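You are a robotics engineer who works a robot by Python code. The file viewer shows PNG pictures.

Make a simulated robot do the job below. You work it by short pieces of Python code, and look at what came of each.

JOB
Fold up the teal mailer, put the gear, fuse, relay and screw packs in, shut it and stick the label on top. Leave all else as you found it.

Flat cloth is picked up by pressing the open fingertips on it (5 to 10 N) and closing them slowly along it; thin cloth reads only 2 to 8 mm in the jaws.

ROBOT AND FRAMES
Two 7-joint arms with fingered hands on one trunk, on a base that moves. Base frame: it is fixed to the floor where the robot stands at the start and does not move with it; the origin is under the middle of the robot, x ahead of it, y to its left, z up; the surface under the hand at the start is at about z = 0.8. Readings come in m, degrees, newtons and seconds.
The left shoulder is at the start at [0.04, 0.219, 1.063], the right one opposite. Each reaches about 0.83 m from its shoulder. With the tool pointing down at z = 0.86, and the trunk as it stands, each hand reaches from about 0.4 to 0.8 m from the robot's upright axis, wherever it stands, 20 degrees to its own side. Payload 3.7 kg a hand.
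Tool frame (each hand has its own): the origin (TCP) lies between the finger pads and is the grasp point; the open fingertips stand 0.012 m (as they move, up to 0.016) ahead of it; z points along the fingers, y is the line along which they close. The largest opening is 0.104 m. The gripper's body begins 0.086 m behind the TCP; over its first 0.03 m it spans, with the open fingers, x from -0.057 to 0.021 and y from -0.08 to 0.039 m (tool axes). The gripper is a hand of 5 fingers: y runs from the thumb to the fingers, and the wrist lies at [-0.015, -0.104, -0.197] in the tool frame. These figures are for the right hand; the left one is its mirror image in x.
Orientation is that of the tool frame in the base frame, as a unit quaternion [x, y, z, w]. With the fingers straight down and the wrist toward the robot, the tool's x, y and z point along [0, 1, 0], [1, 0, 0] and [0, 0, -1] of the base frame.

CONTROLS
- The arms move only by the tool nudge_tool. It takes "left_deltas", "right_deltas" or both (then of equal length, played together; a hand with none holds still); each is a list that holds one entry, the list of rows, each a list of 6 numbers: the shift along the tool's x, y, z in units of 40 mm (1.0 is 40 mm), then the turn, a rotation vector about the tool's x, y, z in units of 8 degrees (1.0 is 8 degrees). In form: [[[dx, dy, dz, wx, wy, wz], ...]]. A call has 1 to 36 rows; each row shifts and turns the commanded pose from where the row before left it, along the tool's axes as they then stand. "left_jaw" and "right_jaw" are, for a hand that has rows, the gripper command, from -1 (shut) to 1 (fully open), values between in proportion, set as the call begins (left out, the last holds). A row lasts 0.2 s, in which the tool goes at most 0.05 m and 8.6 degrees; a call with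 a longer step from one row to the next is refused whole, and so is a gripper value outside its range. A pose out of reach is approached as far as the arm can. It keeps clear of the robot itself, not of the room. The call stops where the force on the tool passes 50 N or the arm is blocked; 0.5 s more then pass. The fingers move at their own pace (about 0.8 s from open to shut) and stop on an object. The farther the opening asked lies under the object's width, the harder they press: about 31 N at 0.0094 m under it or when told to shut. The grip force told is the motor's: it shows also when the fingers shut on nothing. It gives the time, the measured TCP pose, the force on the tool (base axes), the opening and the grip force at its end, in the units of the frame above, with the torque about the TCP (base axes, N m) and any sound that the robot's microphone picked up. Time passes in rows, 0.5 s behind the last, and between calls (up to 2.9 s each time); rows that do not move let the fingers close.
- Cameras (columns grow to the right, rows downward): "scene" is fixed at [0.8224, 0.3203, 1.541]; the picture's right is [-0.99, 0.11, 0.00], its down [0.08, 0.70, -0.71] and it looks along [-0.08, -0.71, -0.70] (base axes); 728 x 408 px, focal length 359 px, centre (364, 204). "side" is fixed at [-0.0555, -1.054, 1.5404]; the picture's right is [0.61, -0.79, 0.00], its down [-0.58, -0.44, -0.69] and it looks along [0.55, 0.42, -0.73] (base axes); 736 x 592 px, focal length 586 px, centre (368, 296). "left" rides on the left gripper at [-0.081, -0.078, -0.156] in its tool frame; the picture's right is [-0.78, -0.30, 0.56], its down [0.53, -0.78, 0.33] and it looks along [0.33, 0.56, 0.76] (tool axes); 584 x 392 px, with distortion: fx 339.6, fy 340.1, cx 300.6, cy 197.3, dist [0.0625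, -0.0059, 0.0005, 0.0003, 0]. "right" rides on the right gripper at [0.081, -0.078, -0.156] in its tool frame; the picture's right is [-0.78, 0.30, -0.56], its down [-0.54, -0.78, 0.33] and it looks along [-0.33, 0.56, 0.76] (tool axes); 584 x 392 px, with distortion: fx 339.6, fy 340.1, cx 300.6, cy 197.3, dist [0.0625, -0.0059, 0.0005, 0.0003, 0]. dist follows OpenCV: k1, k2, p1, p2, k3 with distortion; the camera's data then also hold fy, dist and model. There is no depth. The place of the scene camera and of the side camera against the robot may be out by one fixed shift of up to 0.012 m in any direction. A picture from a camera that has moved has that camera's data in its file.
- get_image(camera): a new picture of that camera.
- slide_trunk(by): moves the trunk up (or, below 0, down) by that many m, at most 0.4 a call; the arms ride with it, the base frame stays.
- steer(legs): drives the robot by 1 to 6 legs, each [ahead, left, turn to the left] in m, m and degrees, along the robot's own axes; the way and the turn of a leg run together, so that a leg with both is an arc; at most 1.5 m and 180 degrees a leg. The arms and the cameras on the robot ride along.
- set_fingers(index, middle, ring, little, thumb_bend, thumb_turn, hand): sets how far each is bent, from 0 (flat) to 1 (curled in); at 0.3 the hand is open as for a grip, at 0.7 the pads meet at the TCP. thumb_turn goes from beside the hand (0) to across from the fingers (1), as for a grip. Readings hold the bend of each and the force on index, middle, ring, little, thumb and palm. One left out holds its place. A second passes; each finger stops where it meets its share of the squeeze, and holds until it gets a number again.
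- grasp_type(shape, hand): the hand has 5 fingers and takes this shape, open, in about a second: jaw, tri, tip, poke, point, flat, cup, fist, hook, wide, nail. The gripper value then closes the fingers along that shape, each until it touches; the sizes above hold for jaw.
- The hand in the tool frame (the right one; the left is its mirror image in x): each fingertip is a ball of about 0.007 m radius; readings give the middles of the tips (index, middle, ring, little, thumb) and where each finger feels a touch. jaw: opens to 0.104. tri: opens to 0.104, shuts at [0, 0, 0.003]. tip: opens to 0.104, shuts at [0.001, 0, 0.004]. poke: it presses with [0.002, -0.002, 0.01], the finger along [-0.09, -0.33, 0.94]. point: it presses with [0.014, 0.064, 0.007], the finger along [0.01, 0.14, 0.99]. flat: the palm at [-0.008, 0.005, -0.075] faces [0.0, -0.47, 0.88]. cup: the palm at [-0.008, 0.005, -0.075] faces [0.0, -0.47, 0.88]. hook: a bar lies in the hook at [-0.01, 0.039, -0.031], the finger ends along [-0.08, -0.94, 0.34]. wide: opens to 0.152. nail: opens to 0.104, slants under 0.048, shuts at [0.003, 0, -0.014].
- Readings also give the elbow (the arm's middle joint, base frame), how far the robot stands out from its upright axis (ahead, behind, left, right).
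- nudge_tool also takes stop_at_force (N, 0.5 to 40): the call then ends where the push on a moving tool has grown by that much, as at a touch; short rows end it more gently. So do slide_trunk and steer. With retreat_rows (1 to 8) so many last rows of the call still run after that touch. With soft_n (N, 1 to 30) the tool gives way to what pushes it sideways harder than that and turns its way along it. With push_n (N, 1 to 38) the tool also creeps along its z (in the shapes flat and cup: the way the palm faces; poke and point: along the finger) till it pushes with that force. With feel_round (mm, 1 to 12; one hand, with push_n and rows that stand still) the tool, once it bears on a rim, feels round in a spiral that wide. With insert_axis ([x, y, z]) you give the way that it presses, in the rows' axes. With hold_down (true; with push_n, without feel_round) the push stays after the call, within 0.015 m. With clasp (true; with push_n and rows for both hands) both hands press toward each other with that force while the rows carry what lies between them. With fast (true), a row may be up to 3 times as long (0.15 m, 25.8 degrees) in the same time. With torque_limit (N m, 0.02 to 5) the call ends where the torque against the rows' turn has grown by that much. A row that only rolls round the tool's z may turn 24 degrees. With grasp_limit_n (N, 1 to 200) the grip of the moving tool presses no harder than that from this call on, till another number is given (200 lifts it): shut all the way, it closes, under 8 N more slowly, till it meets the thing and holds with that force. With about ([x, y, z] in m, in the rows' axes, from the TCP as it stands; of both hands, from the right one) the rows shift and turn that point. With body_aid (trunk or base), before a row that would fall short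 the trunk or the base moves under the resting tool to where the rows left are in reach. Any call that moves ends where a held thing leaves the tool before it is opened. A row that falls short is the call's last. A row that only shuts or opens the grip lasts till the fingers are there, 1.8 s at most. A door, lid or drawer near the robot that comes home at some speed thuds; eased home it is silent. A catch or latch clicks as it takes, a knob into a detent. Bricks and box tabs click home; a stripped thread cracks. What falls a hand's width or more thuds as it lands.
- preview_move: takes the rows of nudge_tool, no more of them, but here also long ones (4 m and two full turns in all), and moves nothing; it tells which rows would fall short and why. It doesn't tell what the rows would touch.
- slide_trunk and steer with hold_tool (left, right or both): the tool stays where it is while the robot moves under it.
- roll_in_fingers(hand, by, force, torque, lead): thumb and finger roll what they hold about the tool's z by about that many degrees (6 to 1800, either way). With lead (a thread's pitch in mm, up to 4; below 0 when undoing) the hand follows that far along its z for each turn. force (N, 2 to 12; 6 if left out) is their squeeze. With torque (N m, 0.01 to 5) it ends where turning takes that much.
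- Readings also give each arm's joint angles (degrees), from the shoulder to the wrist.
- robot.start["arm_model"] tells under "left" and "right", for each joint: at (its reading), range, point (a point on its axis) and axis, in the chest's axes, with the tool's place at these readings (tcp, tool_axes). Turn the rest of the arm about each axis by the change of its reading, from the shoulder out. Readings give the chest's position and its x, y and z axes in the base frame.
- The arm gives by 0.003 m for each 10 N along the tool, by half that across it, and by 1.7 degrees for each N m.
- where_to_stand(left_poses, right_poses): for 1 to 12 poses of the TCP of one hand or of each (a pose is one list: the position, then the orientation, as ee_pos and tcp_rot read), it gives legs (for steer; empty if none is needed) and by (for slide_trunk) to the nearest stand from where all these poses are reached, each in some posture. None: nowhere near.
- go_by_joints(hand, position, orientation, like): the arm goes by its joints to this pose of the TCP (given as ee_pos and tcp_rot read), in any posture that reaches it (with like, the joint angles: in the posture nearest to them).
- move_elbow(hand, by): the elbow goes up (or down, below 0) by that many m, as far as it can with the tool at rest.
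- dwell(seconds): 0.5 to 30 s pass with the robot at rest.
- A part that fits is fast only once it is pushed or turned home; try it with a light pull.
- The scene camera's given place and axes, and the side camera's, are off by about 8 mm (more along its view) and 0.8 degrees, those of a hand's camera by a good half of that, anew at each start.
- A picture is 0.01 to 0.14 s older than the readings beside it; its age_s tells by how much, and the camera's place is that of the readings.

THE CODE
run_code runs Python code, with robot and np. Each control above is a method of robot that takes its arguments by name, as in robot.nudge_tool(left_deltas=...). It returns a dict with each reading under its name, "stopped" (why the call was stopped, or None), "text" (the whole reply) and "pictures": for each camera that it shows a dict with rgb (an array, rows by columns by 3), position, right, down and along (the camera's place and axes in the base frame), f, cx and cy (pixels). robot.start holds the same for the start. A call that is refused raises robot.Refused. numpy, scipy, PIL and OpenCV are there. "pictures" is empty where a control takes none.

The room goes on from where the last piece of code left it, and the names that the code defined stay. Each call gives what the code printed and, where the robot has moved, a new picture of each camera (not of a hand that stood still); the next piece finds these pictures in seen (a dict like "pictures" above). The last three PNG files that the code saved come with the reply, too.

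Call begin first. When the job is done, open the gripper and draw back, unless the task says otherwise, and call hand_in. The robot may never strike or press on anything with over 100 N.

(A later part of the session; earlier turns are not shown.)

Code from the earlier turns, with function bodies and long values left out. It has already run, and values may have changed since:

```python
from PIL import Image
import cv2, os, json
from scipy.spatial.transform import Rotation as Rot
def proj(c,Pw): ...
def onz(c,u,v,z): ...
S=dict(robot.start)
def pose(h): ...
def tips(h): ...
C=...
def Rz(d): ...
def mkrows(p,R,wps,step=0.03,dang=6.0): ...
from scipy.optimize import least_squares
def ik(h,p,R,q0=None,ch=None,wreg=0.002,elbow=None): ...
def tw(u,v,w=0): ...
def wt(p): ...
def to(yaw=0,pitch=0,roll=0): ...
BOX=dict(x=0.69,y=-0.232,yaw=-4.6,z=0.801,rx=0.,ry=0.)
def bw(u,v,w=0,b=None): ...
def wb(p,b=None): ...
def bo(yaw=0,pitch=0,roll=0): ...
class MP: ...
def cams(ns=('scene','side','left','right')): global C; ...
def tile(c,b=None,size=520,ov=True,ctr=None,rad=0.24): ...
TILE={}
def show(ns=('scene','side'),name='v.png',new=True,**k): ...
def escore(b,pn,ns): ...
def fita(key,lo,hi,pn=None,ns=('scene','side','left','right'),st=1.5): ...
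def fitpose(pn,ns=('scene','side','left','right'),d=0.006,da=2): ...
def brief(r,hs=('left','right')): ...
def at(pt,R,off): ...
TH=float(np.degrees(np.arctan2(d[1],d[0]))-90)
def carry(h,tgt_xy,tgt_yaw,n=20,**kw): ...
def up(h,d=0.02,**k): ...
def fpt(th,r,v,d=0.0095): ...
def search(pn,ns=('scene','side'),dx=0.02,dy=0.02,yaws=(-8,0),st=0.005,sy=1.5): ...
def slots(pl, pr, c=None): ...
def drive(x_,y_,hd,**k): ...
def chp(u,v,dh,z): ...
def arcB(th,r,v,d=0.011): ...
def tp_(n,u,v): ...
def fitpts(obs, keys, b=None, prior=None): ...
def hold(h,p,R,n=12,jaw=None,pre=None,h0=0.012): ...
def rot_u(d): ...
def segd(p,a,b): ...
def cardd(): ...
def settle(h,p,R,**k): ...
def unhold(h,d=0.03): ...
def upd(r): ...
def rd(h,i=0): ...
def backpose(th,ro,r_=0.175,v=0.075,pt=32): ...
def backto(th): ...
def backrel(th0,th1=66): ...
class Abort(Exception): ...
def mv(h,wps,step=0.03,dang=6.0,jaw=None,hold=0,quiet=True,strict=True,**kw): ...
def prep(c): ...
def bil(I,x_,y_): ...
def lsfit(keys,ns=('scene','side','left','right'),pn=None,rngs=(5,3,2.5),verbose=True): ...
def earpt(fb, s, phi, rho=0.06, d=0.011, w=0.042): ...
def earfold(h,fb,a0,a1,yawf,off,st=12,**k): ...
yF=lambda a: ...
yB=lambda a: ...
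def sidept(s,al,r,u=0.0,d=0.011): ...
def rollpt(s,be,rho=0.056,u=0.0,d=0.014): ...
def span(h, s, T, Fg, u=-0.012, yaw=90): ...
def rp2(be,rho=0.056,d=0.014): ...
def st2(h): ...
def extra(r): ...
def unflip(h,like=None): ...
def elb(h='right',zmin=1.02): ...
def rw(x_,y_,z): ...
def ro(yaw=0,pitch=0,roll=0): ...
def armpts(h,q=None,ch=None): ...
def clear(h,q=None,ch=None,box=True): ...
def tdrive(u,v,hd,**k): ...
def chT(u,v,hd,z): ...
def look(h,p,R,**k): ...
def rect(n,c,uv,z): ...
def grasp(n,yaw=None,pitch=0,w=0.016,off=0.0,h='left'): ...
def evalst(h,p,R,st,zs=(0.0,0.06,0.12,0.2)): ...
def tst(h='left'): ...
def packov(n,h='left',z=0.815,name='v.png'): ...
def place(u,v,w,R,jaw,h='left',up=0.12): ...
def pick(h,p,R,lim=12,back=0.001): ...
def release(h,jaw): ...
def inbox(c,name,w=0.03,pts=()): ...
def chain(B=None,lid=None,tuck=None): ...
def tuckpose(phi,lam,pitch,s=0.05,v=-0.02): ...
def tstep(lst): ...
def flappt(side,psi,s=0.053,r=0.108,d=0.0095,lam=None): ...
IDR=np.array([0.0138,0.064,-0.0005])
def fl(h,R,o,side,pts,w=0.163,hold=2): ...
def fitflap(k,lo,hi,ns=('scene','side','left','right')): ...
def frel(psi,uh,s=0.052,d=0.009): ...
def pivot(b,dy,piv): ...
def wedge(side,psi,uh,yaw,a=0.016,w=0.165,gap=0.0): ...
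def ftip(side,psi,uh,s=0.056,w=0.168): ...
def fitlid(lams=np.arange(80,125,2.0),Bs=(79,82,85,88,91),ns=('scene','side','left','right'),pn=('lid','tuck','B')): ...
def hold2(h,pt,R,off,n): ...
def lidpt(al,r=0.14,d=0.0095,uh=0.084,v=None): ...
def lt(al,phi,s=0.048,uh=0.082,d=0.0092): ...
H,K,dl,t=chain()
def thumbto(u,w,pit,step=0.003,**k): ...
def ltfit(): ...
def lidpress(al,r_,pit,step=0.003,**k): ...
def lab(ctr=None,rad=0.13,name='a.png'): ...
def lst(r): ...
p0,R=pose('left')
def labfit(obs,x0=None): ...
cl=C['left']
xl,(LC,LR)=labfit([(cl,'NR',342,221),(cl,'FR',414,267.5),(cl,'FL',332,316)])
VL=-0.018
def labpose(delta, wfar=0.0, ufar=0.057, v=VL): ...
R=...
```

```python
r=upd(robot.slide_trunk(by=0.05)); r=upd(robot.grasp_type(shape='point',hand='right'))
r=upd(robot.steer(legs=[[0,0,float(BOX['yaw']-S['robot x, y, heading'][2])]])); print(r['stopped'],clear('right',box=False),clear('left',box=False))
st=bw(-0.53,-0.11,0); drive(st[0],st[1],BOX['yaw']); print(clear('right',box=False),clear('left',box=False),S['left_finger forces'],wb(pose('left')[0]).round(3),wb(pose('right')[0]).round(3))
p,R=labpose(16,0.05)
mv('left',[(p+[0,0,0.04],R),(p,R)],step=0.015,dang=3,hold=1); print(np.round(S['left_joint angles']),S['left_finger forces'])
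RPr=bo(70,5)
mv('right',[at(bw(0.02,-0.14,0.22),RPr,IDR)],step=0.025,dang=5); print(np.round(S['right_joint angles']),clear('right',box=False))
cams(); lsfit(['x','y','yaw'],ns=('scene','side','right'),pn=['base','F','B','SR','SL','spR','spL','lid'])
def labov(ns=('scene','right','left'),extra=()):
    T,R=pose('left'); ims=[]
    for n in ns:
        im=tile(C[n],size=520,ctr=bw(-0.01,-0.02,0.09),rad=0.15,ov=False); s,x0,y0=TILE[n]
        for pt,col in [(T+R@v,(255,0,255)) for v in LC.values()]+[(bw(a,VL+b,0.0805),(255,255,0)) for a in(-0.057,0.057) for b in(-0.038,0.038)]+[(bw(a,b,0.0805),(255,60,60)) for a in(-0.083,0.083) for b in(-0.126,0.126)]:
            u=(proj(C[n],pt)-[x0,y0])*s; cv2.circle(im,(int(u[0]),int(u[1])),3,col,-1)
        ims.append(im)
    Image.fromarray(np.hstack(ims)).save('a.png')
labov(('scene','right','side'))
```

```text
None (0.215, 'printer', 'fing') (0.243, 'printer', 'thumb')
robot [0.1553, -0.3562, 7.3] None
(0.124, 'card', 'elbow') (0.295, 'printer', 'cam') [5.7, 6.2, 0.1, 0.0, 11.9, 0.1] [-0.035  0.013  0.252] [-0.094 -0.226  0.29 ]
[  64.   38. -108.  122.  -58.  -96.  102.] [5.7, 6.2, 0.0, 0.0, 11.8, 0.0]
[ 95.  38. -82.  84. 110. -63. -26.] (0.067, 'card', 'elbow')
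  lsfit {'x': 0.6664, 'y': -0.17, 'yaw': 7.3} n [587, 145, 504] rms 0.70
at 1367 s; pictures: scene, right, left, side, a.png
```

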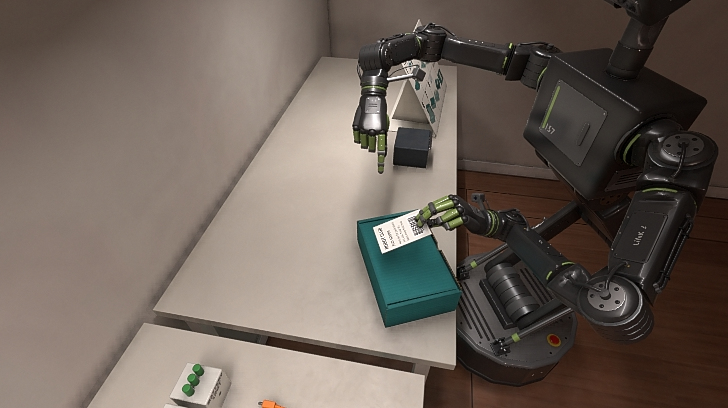

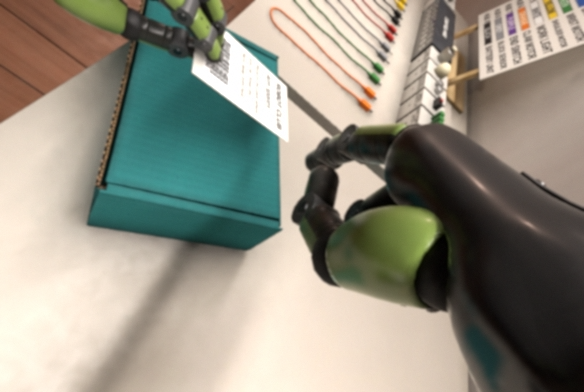

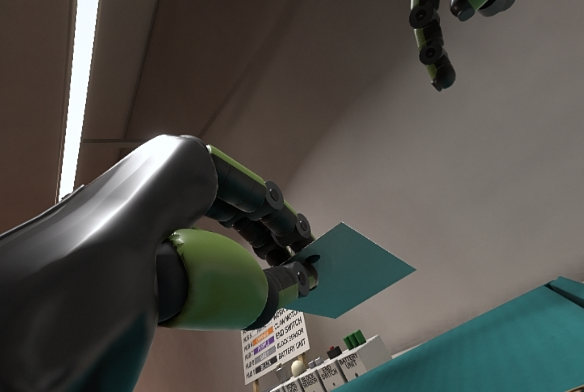

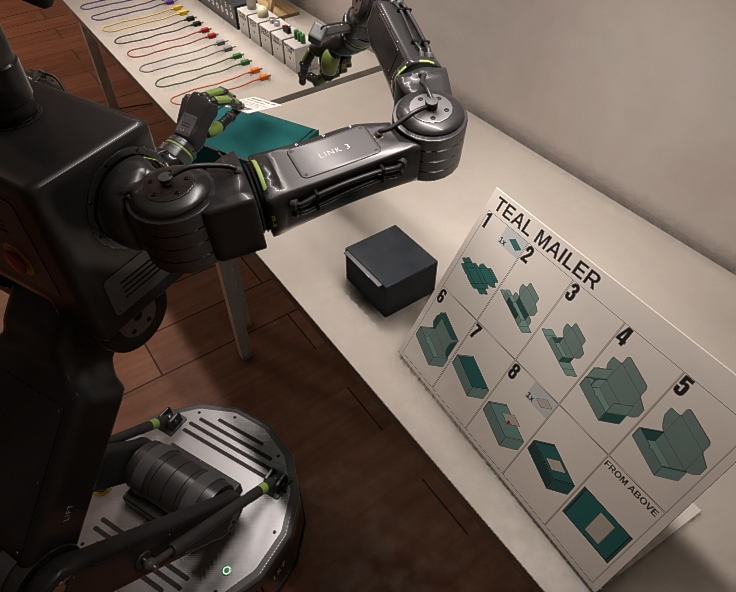

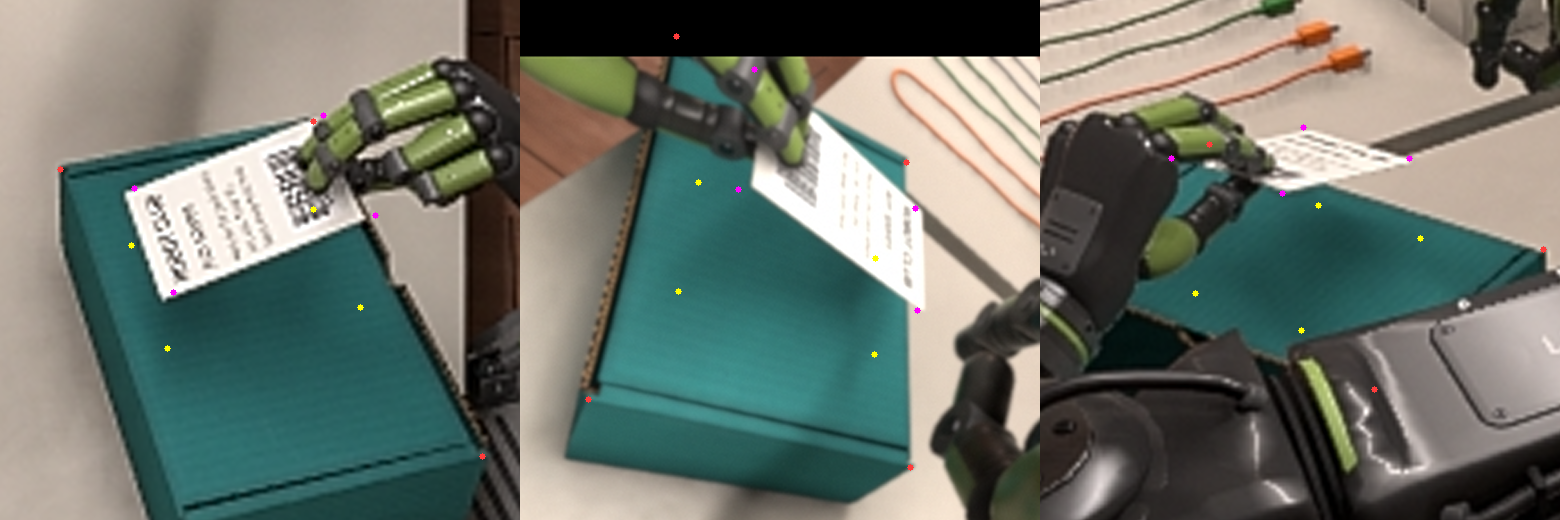

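```python
def tp(n,x,y,dx=0):
    s,x0,y0=TILE[n]; return (x-dx)/s+x0,y/s+y0
obs=[(C['left'],'NR',342,222),(C['left'],'FR',416,270),(C['left'],'FL',334,318),
     (C['right'],'NR',*tp('right',751,187,520)),(C['right'],'FR',*tp('right',925,313,520)),(C['right'],'FL',*tp('right',923,214,520)),
     (C['scene'],'FR',*tp('scene',125,189)),(C['scene'],'FL',*tp('scene',164,300))]
xl,(LC,LR)=labfit(obs,xl); print({k:v.round(4) for k,v in LC.items()})
p,R=labpose(16,0.007)
r=mv('left',[(p,R)],step=0.006,dang=3,hold=2,stop_at_force=2.5); print(r['stopped'],S['left_finger forces']); st2('left')
T,R=pose('left'); print({k:wb(T+R@v).round(4) for k,v in LC.items()})
mv('right',[at(bw(0.045,-0.06,0.14),RPr,IDR)],step=0.02,dang=5); print(np.round(S['right_joint angles']),clear('right',box=False))
cams(); labov(('scene','right','left'))
```

```text
[ 0.001   0.002  -0.0101  1.5811 -0.298  -3.3873] [-0.1  1.1 -0.3 -1.3  1.4 -0.3  0.5  1.1 -1.  -0.5 -1.6 -0.9  0.6  1.5  0.2  0.3 -1.5]
{'NL': array([ 0.039 , -0.0003, -0.0099]), 'NR': array([-0.0369,  0.0042, -0.0103]), 'FR': array([-0.0377,  0.0011,  0.1036]), 'FL': array([ 0.0382, -0.0034,  0.104 ])}
None [5.6, 6.4, 0.0, 0.0, 11.9, 0.0]
   idx [-39. -29. 119.] mid [-38. -11. 118.] thumb [-42. -20. 108.] ff [5.6, 6.4, 0.0, 0.0, 11.9, 0.0] F [-0.2 -0.4 -0.4]
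{'NL': array([-0.0525,  0.0187,  0.118 ]), 'NR': array([-0.0531, -0.0573,  0.1182]), 'FR': array([ 0.0565, -0.0583,  0.0868]), 'FL': array([0.0571, 0.0177, 0.0866])}
[ 88.  25. -86.  75. 104. -54. -26.] (0.092, 'card', 'elbow')
at 1371 s; pictures: scene, right, left, side, a.png
```

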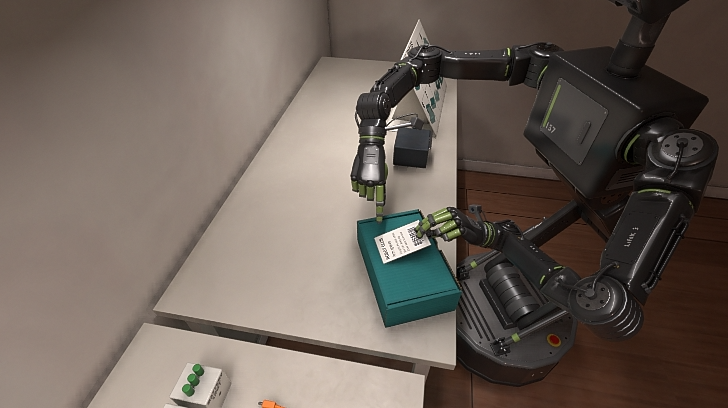

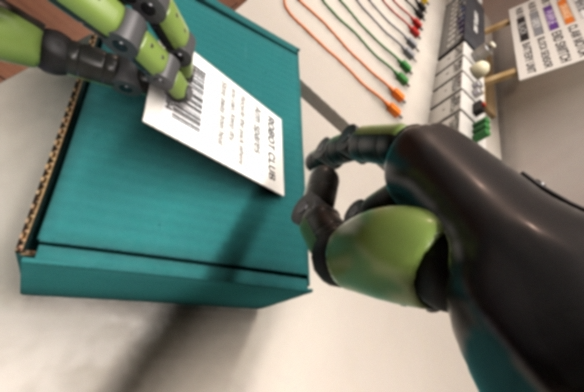

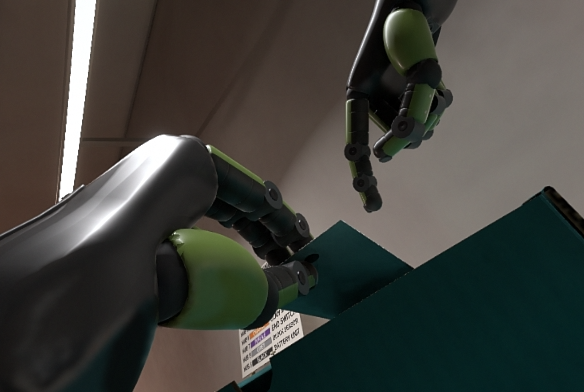

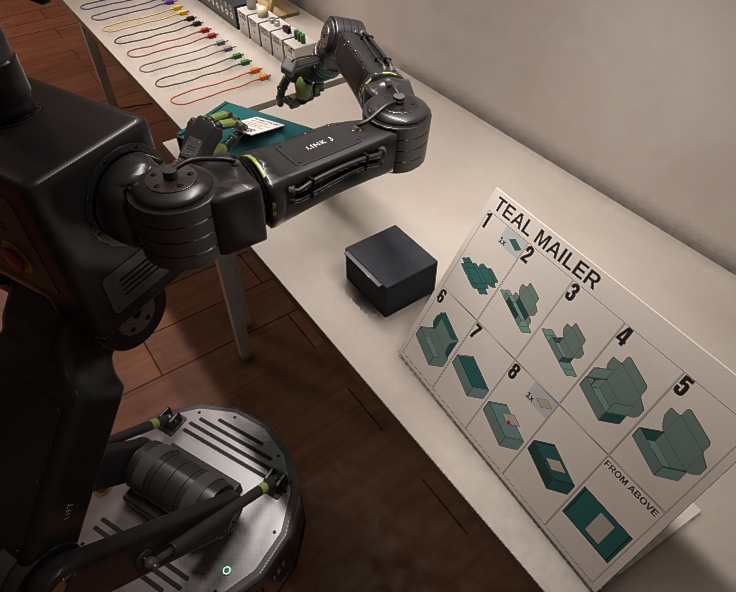

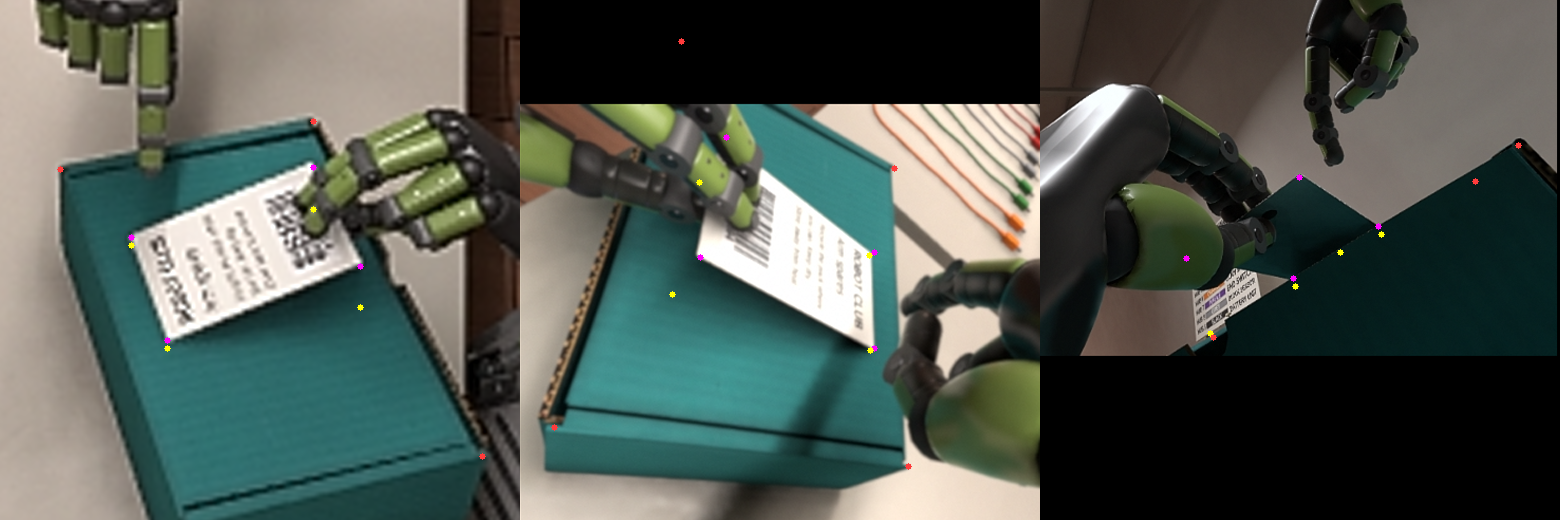

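```python
p,R=labpose(16,-0.0008)
r=mv('left',[(p,R)],step=0.002,hold=3,stop_at_force=2.0); print(r['stopped'],r.get('heard')); st2('left')
T,R=pose('left'); print({k:wb(T+R@v).round(4) for k,v in LC.items()})
mv('right',[at(bw(0.047,VL,0.104),RPr,IDR)],step=0.012,hold=1); rd('right',0)
r=mv('right',[at(bw(0.047,VL,0.082),RPr,IDR)],step=0.0015,stop_at_force=2.0); print(r['stopped'] is not None,r.get('heard')); rd('right',0); st2('left'); print(clear('right',box=False))
cams(); labov(('scene','right','left'))
```

```text
None None
   idx [-38. -28. 112.] mid [-38. -10. 111.] thumb [-41. -19. 101.] ff [5.5, 6.7, 0.0, 0.0, 12.0, 0.1] F [ 0.1 -0.1  0.2]
{'NL': array([-0.052 ,  0.0194,  0.1113]), 'NR': array([-0.0519, -0.0566,  0.1114]), 'FR': array([ 0.0576, -0.0566,  0.0797]), 'FL': array([0.0575, 0.0194, 0.0795])}
    r tip [ 47.6 -18.6 103.5] F [0.45 0.35 0.4 ] ff [0.0, 0.0, 0.0, 0.0, 0.0, 0.0] 
True None
    r tip [ 45.9 -19.   90. ] F [ 0.05 -0.41  2.2 ] ff [1.5, 0.0, 0.1, 0.0, 0.1, 0.0]  [[0.0152, 0.0621, 0.0047], -, -, -, -]
   idx [-39. -28. 112.] mid [-38. -10. 111.] thumb [-41. -18. 100.] ff [5.0, 7.1, 0.0, 0.1, 12.2, 0.0] F [ 0.   0.8 -0.6]
(0.115, 'card', 'elbow')
at 1378 s; pictures: scene, right, left, side, a.png
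```

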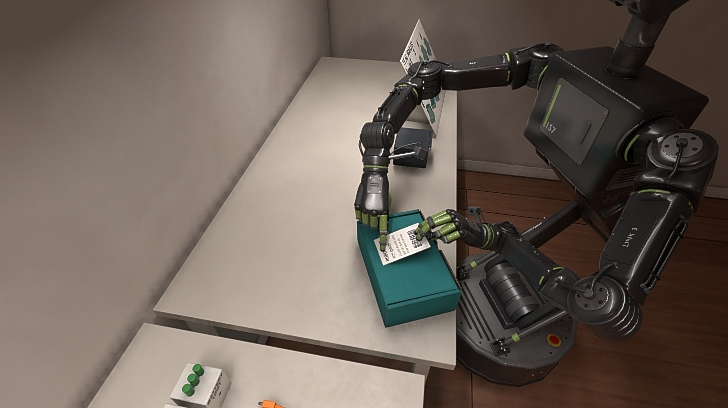

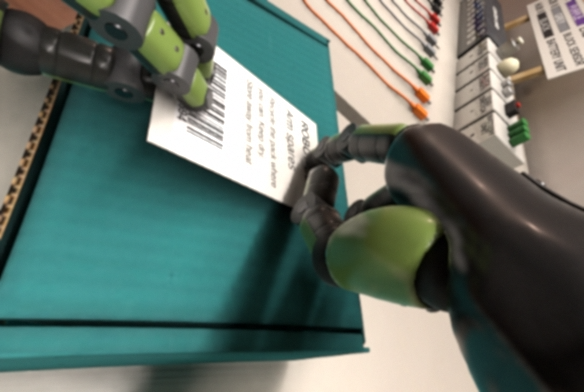

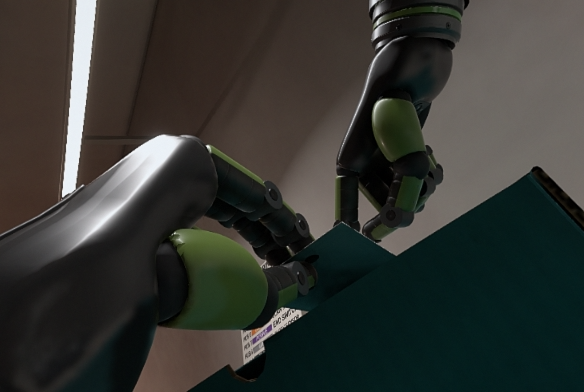

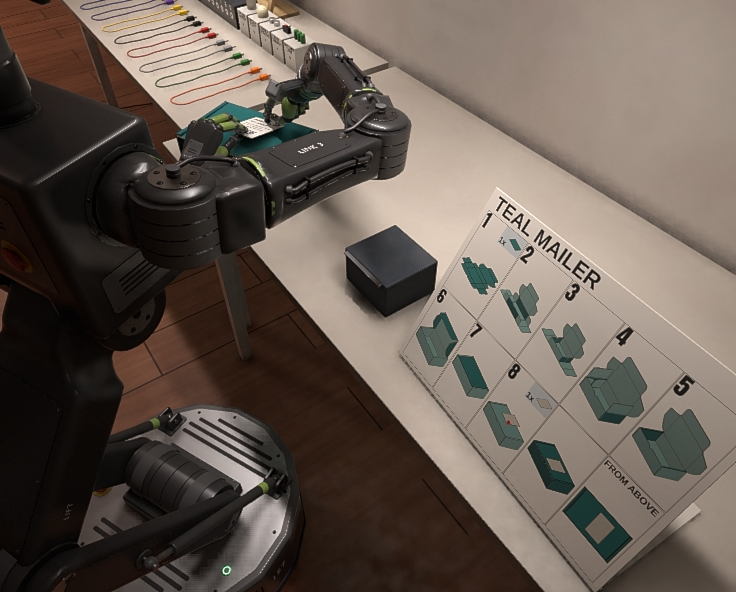

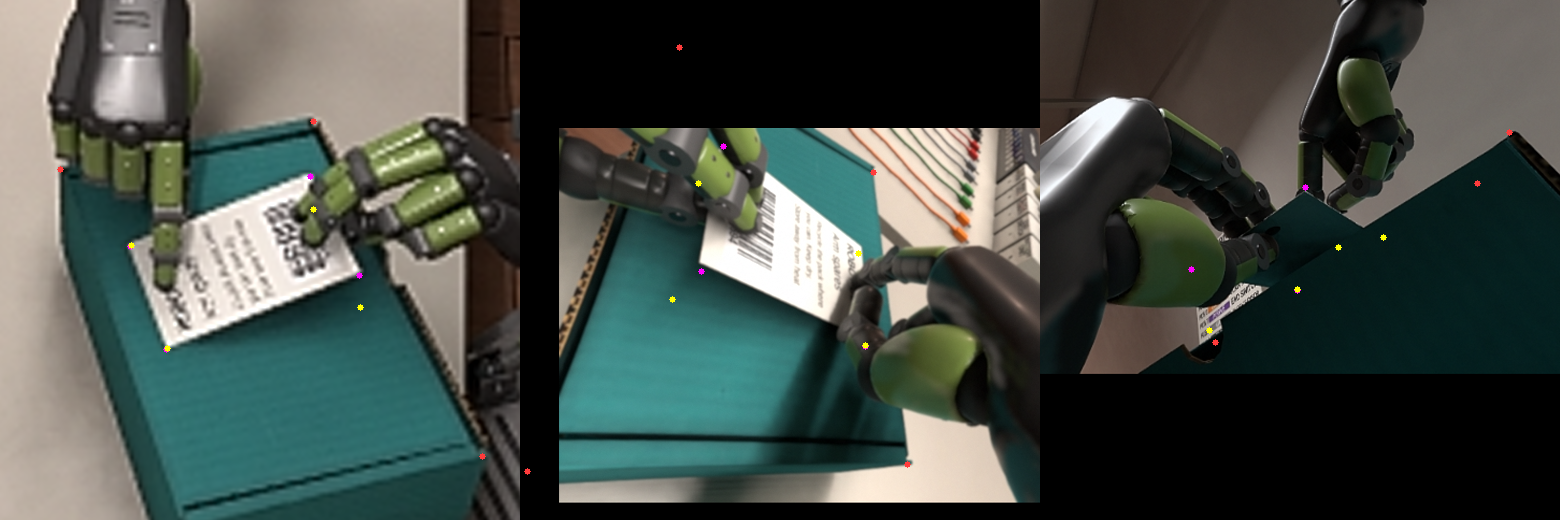

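```python
r=upd(robot.nudge_tool(left_deltas=[[[0]*6]*5],left_jaw=-0.82)); st2('left'); rd('right',0); print(r.get('heard'))
p,R=pose('left'); Bz=Rz(BOX['yaw'])
r=mv('left',[(p+Bz@[-0.03,0,0.0],R)],step=0.003,hold=2,stop_at_force=3); print(r['stopped'],r.get('heard')); st2('left'); rd('right',0)
if not r['stopped']:
    r=mv('left',[(p+Bz@[-0.06,0,0.03],R)],step=0.01,hold=1); print(r.get('heard'))
cams(); labov(('scene','right','side'))
```

```text
idx [-36. -28. 116.] mid [-36. -11. 118.] thumb [-43. -19.  94.] ff [0.1, 0.1, 0.0, 0.1, 0.1, 0.1] F [-0.2  0.  -0.2]
    r tip [ 44.1 -17.6  88.3] F [ 0.27 -0.2   1.27] ff [1.0, 0.0, 0.1, 0.0, 0.1, 0.0]  [[0.0146, 0.0624, 0.0058], -, -, -, -]
None
None None
   idx [-66. -28. 115.] mid [-65. -10. 116.] thumb [-72. -19.  92.] ff [0.0, 0.1, 0.0, 0.0, 0.0, 0.1] F [ 0.1 -0.6 -0. ]
    r tip [ 43.9 -17.7  87.7] F [-0.31 -0.42  0.48] ff [0.0, 0.0, 0.0, 0.1, 0.0, 0.0] 
None
at 1384 s; pictures: scene, left, side, a.png
```

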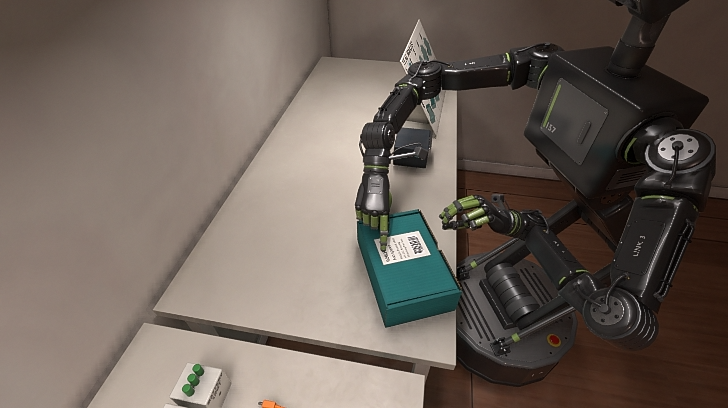

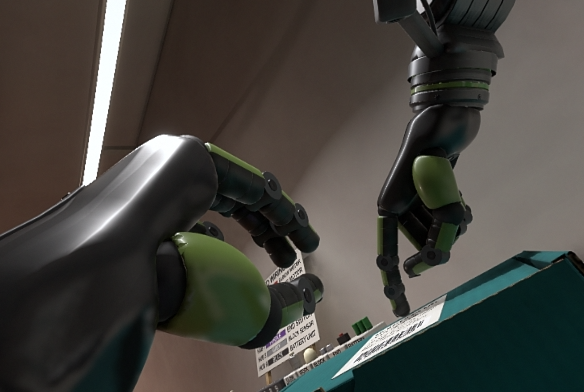

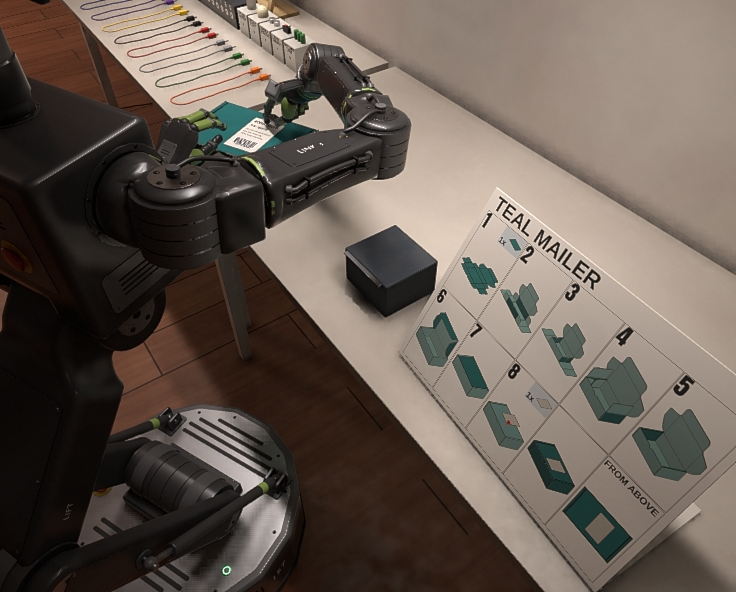

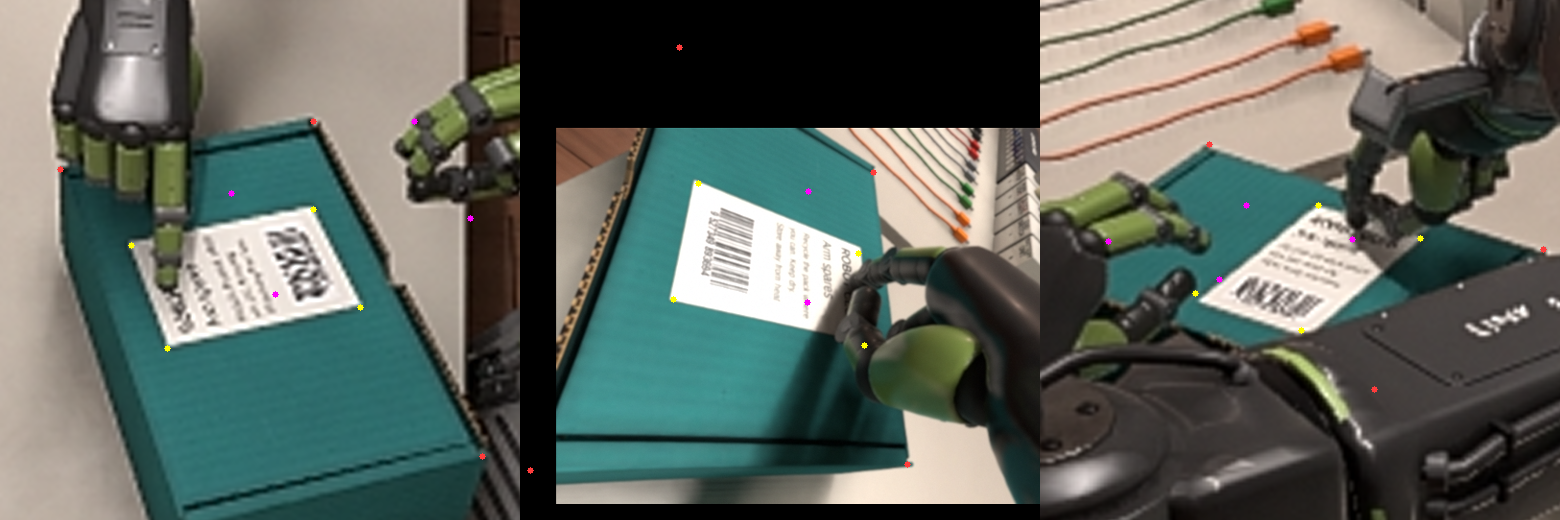

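```python
mv('left',[(bw(-0.12,0.10,0.19),bo(-10,55))],step=0.02,dang=4); print(np.round(S['left_joint angles']))
RPr=bo(70,0)
def dab(u,v,n=8):
    t=wb(tips('right')[0])
    mv('right',[at(bw(t[0],t[1],0.098),RPr,IDR),at(bw(u,v,0.098),RPr,IDR)],step=0.012,dang=4)
    r=mv('right',[at(bw(u,v,0.078),RPr,IDR)],step=0.002,stop_at_force=3)
    assert r['stopped']
    ax=[float(x) for x in pose('right')[1].T@[0,0,-1.]]
    r=upd(robot.nudge_tool(right_deltas=[[[0]*6]*7],push_n=n,insert_axis=ax)); rd('right',0)
    if r.get('heard'): print('heard',r['heard'])
dab(0.0,VL)
for u,v in((0.044,0.026),(0.044,0),(0.044,-0.026),(0,-0.026),(-0.044,-0.026),(-0.044,0),(-0.044,0.026),(0,0.026)):
    dab(u,VL+v)
t=wb(tips('right')[0]); mv('right',[at(bw(t[0],t[1],0.105),RPr,IDR),at(bw(0.03,-0.07,0.15),RPr,IDR)],step=0.015); print(clear('right',box=False))
cams(); labov(('scene','right','side'))
```

```text
>> left hand out of reach, approached as far as the arm can: row 5 (row 5: joint 4 at its end (1 is at the shoulder); short by 0.018 m and 3.0 degrees)
  >> left hand out of reach, approached as far as the arm can: row 5 (row 5: joint 4 at its end (1 is at the shoulder); short by 0.018 m and 3.0 degrees)
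   L box mm [-114.6   48.3  165.5] F [-1.2 -0.  -0.4] w 0.0099 ff [0.0, 0.1, 0.0, 0.0, 0.1, 0.0] q [  58   62 -106  144  -58  -85  101]
   err mm [  5.4 -51.7 -24.5] deg 9.9
Traceback (most recent call last):
  File "code168", line 2, in <module>
    mv('left',[(bw(-0.12,0.10,0.19),bo(-10,55))],step=0.02,dang=4); print(np.round(S['left_joint angles']))
    ~~^^^^^^^^^^^^^^^^^^^^^^^^^^^^^^^^^^^^^^^^^^^^^^^^^^^^^^^^^^^^
  File "code44", line 16, in mv
    if bad and strict: raise Abort('move fell short')
                       ^^^^^^^^^^^^^^^^^^^^^^^^^^^^^^
Abort: move fell short
at 1385 s; pictures: scene, left, side
```

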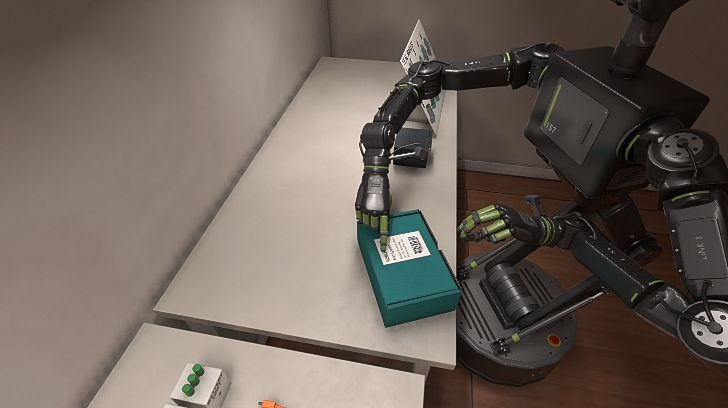

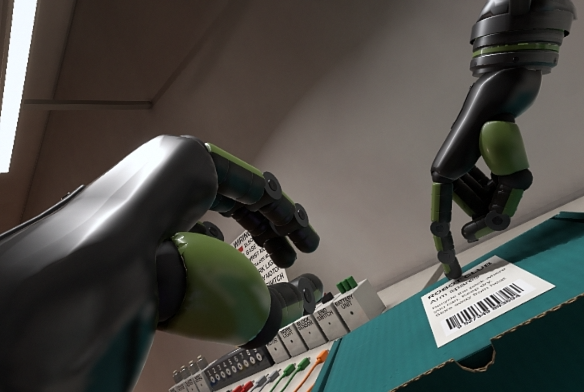

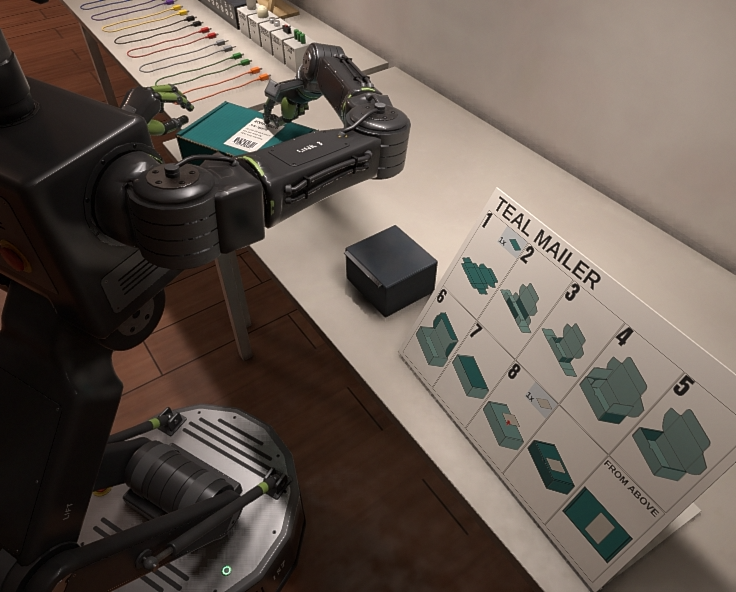

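```python
RPr=bo(70,0)
def dab(u,v,n=8):
    t=wb(tips('right')[0])
    mv('right',[at(bw(t[0],t[1],0.099),RPr,IDR),at(bw(u,v,0.099),RPr,IDR)],step=0.012,dang=4)
    r=mv('right',[at(bw(u,v,0.076),RPr,IDR)],step=0.002,stop_at_force=3)
    assert r['stopped']
    ax=[float(x) for x in pose('right')[1].T@[0,0,-1.]]
    r=upd(robot.nudge_tool(right_deltas=[[[0]*6]*7],push_n=n,insert_axis=ax)); rd('right',0)
    if r.get('heard'): print('heard',r['heard'])
dab(0.0,VL)
for u,v in((0.044,0.026),(0.044,0),(0.044,-0.026),(0,-0.026),(-0.044,-0.026),(-0.044,0),(-0.044,0.026),(0,0.026)):
    dab(u,VL+v)
t=wb(tips('right')[0]); mv('right',[at(bw(t[0],t[1],0.105),RPr,IDR),at(bw(0.03,-0.07,0.15),RPr,IDR)],step=0.015); print(clear('right',box=False))
cams(); labov(('scene','right','left'))
```

```text
r tip [ -0.1 -16.9  83.9] F [-0.5  -1.56  6.35] ff [7.4, 0.0, 0.0, 0.1, 0.0, 0.0]  [[0.0128, 0.0672, 0.0047], -, -, -, -]
    r tip [43.6  6.3 85.7] F [-1.09 -1.15  5.75] ff [7.9, 0.0, 0.0, 0.1, 0.0, 0.1]  [[0.0116, 0.0671, 0.0051], -, -, -, -]
    r tip [ 44.3 -19.4  84.3] F [-0.64 -1.57  5.58] ff [8.1, 0.0, 0.0, 0.1, 0.0, 0.0]  [[0.014, 0.0667, 0.005], -, -, -, -]
    r tip [ 45.  -44.5  86.4] F [-0.33 -1.48  6.  ] ff [7.9, 0.0, 0.1, 0.1, 0.0, 0.0]  [[0.0128, 0.0685, 0.0049], -, -, -, -]
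    r tip [ -0.2 -44.4  84.6] F [-0.61 -1.7   6.  ] ff [7.7, 0.0, 0.0, 0.0, 0.1, 0.0]  [[0.0128, 0.0685, 0.0051], -, -, -, -]
    r tip [-42.6 -44.5  82.9] F [-0.32 -1.57  6.37] ff [7.3, 0.0, 0.0, 0.0, 0.1, 0.0]  [[0.0117, 0.0671, 0.0046], -, -, -, -]
    r tip [-45.3 -19.7  81.9] F [-0.34 -1.02  5.93] ff [8.1, 0.0, 0.0, 0.1, 0.0, 0.1]  [[0.0119, 0.0672, 0.0052], -, -, -, -]
    r tip [-44.5   7.9  82.7] F [ 0.1  -1.37  5.42] ff [7.2, 0.0, 0.0, 0.0, 0.1, 0.0]  [[0.0136, 0.0658, 0.0043], -, -, -, -]
    r tip [ 0.1 10.2 84. ] F [-1.25 -2.28  6.29] ff [9.4, 0.0, 0.0, 0.1, 0.0, 0.0]  [[0.0112, 0.0662, 0.0044], -, -, -, -]
(0.092, 'card', 'elbow')
at 1436 s; pictures: scene, right, side, a.png
```

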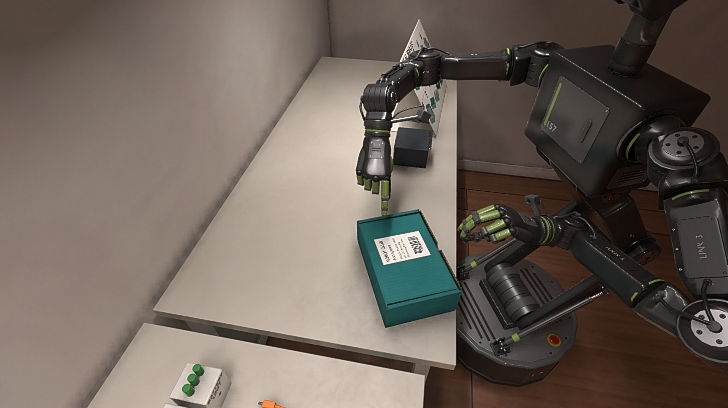

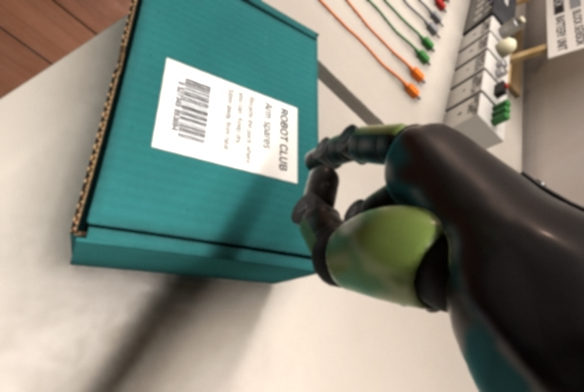

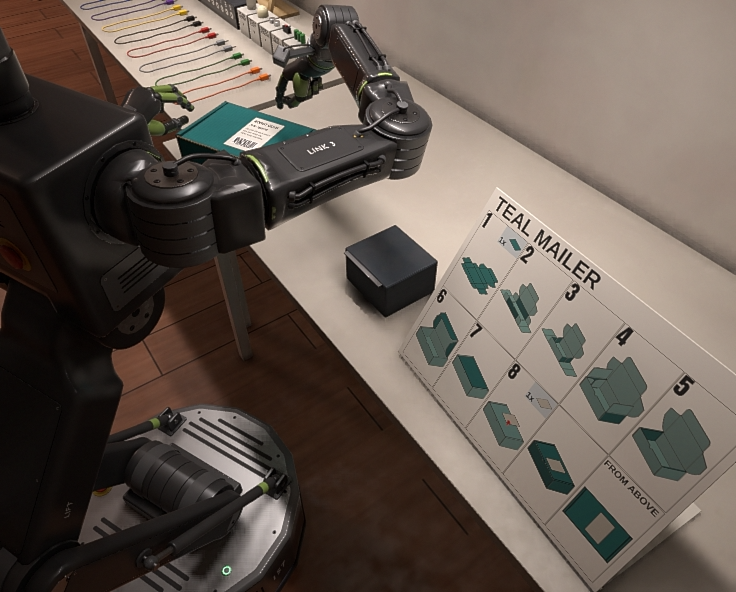

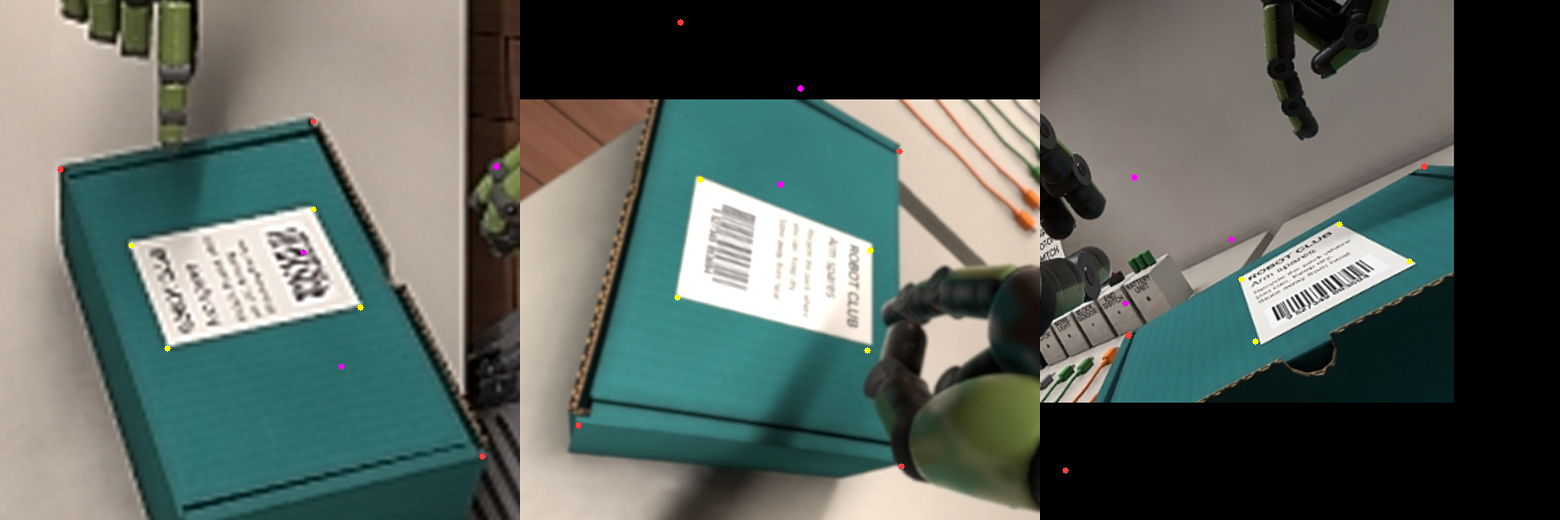

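```python
def labcorners(c,z=0.8795):
    im=np.asarray(c['rgb']).astype(np.float32); g=im.min(2)
    g=cv2.resize(g,None,fx=4,fy=4,interpolation=cv2.INTER_CUBIC)
    m=np.zeros(g.shape,np.uint8); poly=np.array([proj(c,bw(a,b,0.08))*4 for a,b in((-0.076,-0.1),(0.076,-0.1),(0.076,0.1),(-0.076,0.1))]).astype(np.int32); cv2.fillPoly(m,[poly],1)
    b=((g>110)&(m>0)).astype(np.uint8); cs,_=cv2.findContours(b,cv2.RETR_EXTERNAL,cv2.CHAIN_APPROX_NONE); k=max(cs,key=cv2.contourArea)[:,0]/4+0.125
    P_=np.array([wb(onz(c,u,v,z))[:2] for u,v in k[::3]],np.float32); return cv2.minAreaRect(P_*1000)
print(labcorners(C['scene'])); bx=dict(BOX)
def stroke(v,n=6,u0=-0.047,u1=0.047):
    t=wb(tips('right')[0])
    mv('right',[at(bw(t[0],t[1],max(t[2],0.099)),RPr,IDR),at(bw(u0,v,0.099),RPr,IDR)],step=0.015,dang=4)
    r=mv('right',[at(bw(u0,v,0.076),RPr,IDR)],step=0.002,stop_at_force=3); assert r['stopped']
    p,R=pose('right'); ax=[float(x) for x in R.T@[0,0,-1.]]
    rows=[[0.]*6]*4+mkrows(p,R,[(p+Rz(BOX['yaw'])@[u1-u0,0,0.003],R)],0.005)
    r=upd(robot.nudge_tool(right_deltas=[rows],push_n=n,insert_axis=ax)); rd('right',0); print(r['stopped'],r.get('heard'))
    t=wb(tips('right')[0]); mv('right',[at(bw(t[0],t[1],0.105),RPr,IDR)],step=0.01)
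stroke(VL,u1=-0.02)
mv('right',[at(bw(0.03,-0.07,0.15),RPr,IDR)],step=0.015)
cams(); lsfit(['x','y','yaw'],pn=['base','F','B','SR','SL','spR','spL']); print({k:round(bx[k],4) for k in('x','y','yaw')}); print(labcorners(C['scene'])); labov(('scene','right','left'))
```

```text
((-0.787109375, -21.07120132446289), (117.01447296142578, 79.33711242675781), 0.09153304994106293)
    r tip [-23.6 -16.   85.3] F [-2.9  -0.63  7.  ] ff [6.7, 0.1, 0.1, 0.0, 0.0, 0.0]  [[0.0119, 0.0646, 0.0056], -, -, -, -]
None None
  lsfit {'x': 0.6655, 'y': -0.1702, 'yaw': 7.3} n [483, 212, 144, 399] rms 0.76
{'x': 0.6664, 'y': -0.17, 'yaw': 7.3237}
((0.167633056640625, -20.844379425048828), (116.86095428466797, 79.39130401611328), 0.18156039714813232)
at 1446 s; pictures: scene, right, side, a.png
```

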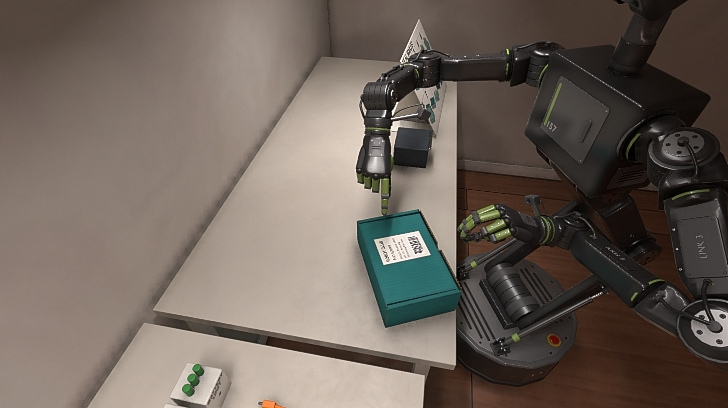

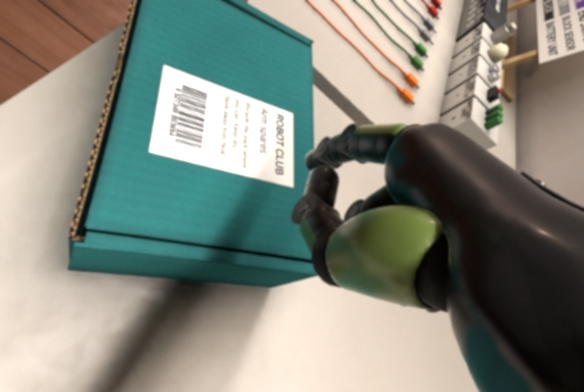

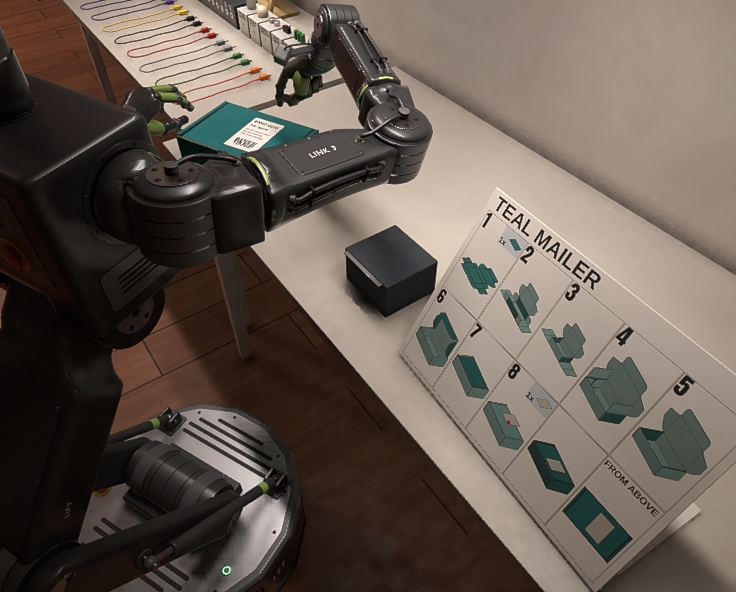

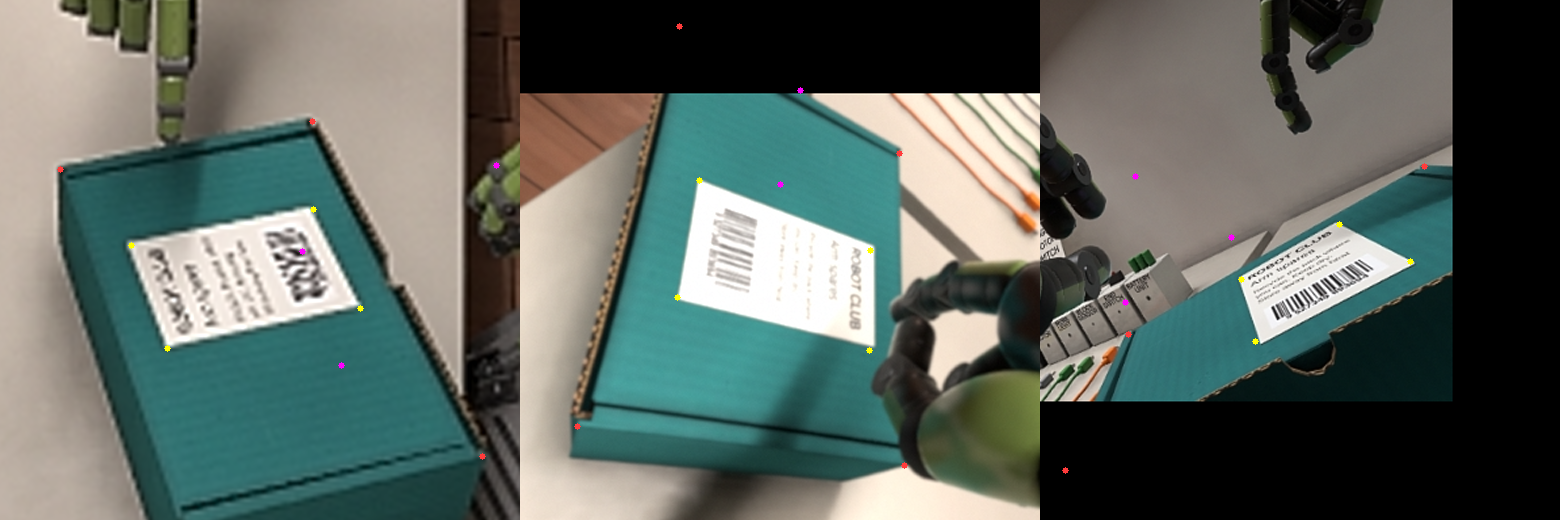

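```python
t=wb(tips('right')[0]); mv('right',[at(bw(0.0,VL,0.11),RPr,IDR)],step=0.015)
for u in (0.0,0.035,-0.035):
    dab(u,VL,n=13)
    r=upd(robot.dwell(seconds=1))
t=wb(tips('right')[0]); mv('right',[at(bw(t[0],t[1],0.11),RPr,IDR),at(bw(0.02,-0.08,0.17),RPr,IDR)],step=0.015); print(clear('right',box=False))
cams(); lsfit(['x','y','yaw','F','B','lid']); print(labcorners(C['scene'])); labov(('scene','right','left'))
```

```text
r tip [ -0.3 -16.7  84.7] F [-0.73 -2.82  9.25] ff [12.9, 0.0, 0.0, 0.0, 0.0, 0.1]  [[0.013, 0.0687, 0.0042], -, -, -, -]
    r tip [ 33.5 -19.1  84.7] F [-1.57 -3.14  9.48] ff [12.1, 0.1, 0.0, 0.0, 0.0, 0.0]  [[0.0143, 0.0687, 0.0051], -, -, -, -]
    r tip [-35.2 -17.4  82.8] F [-1.36 -2.41  9.1 ] ff [12.6, 0.1, 0.1, 0.1, 0.0, 0.1]  [[0.0128, 0.0675, 0.004], -, -, -, -]
(0.087, 'card', 'elbow')
  lsfit {'x': 0.667, 'y': -0.1697, 'yaw': 7.2, 'F': 87.4, 'B': 92.3, 'lid': 88.2} n [830, 406, 304, 693] rms 0.85
((-1.1893463134765625, -21.011764526367188), (116.90313720703125, 79.1319808959961), 0.22193758189678192)
at 1467 s; pictures: scene, right, side, a.png
```

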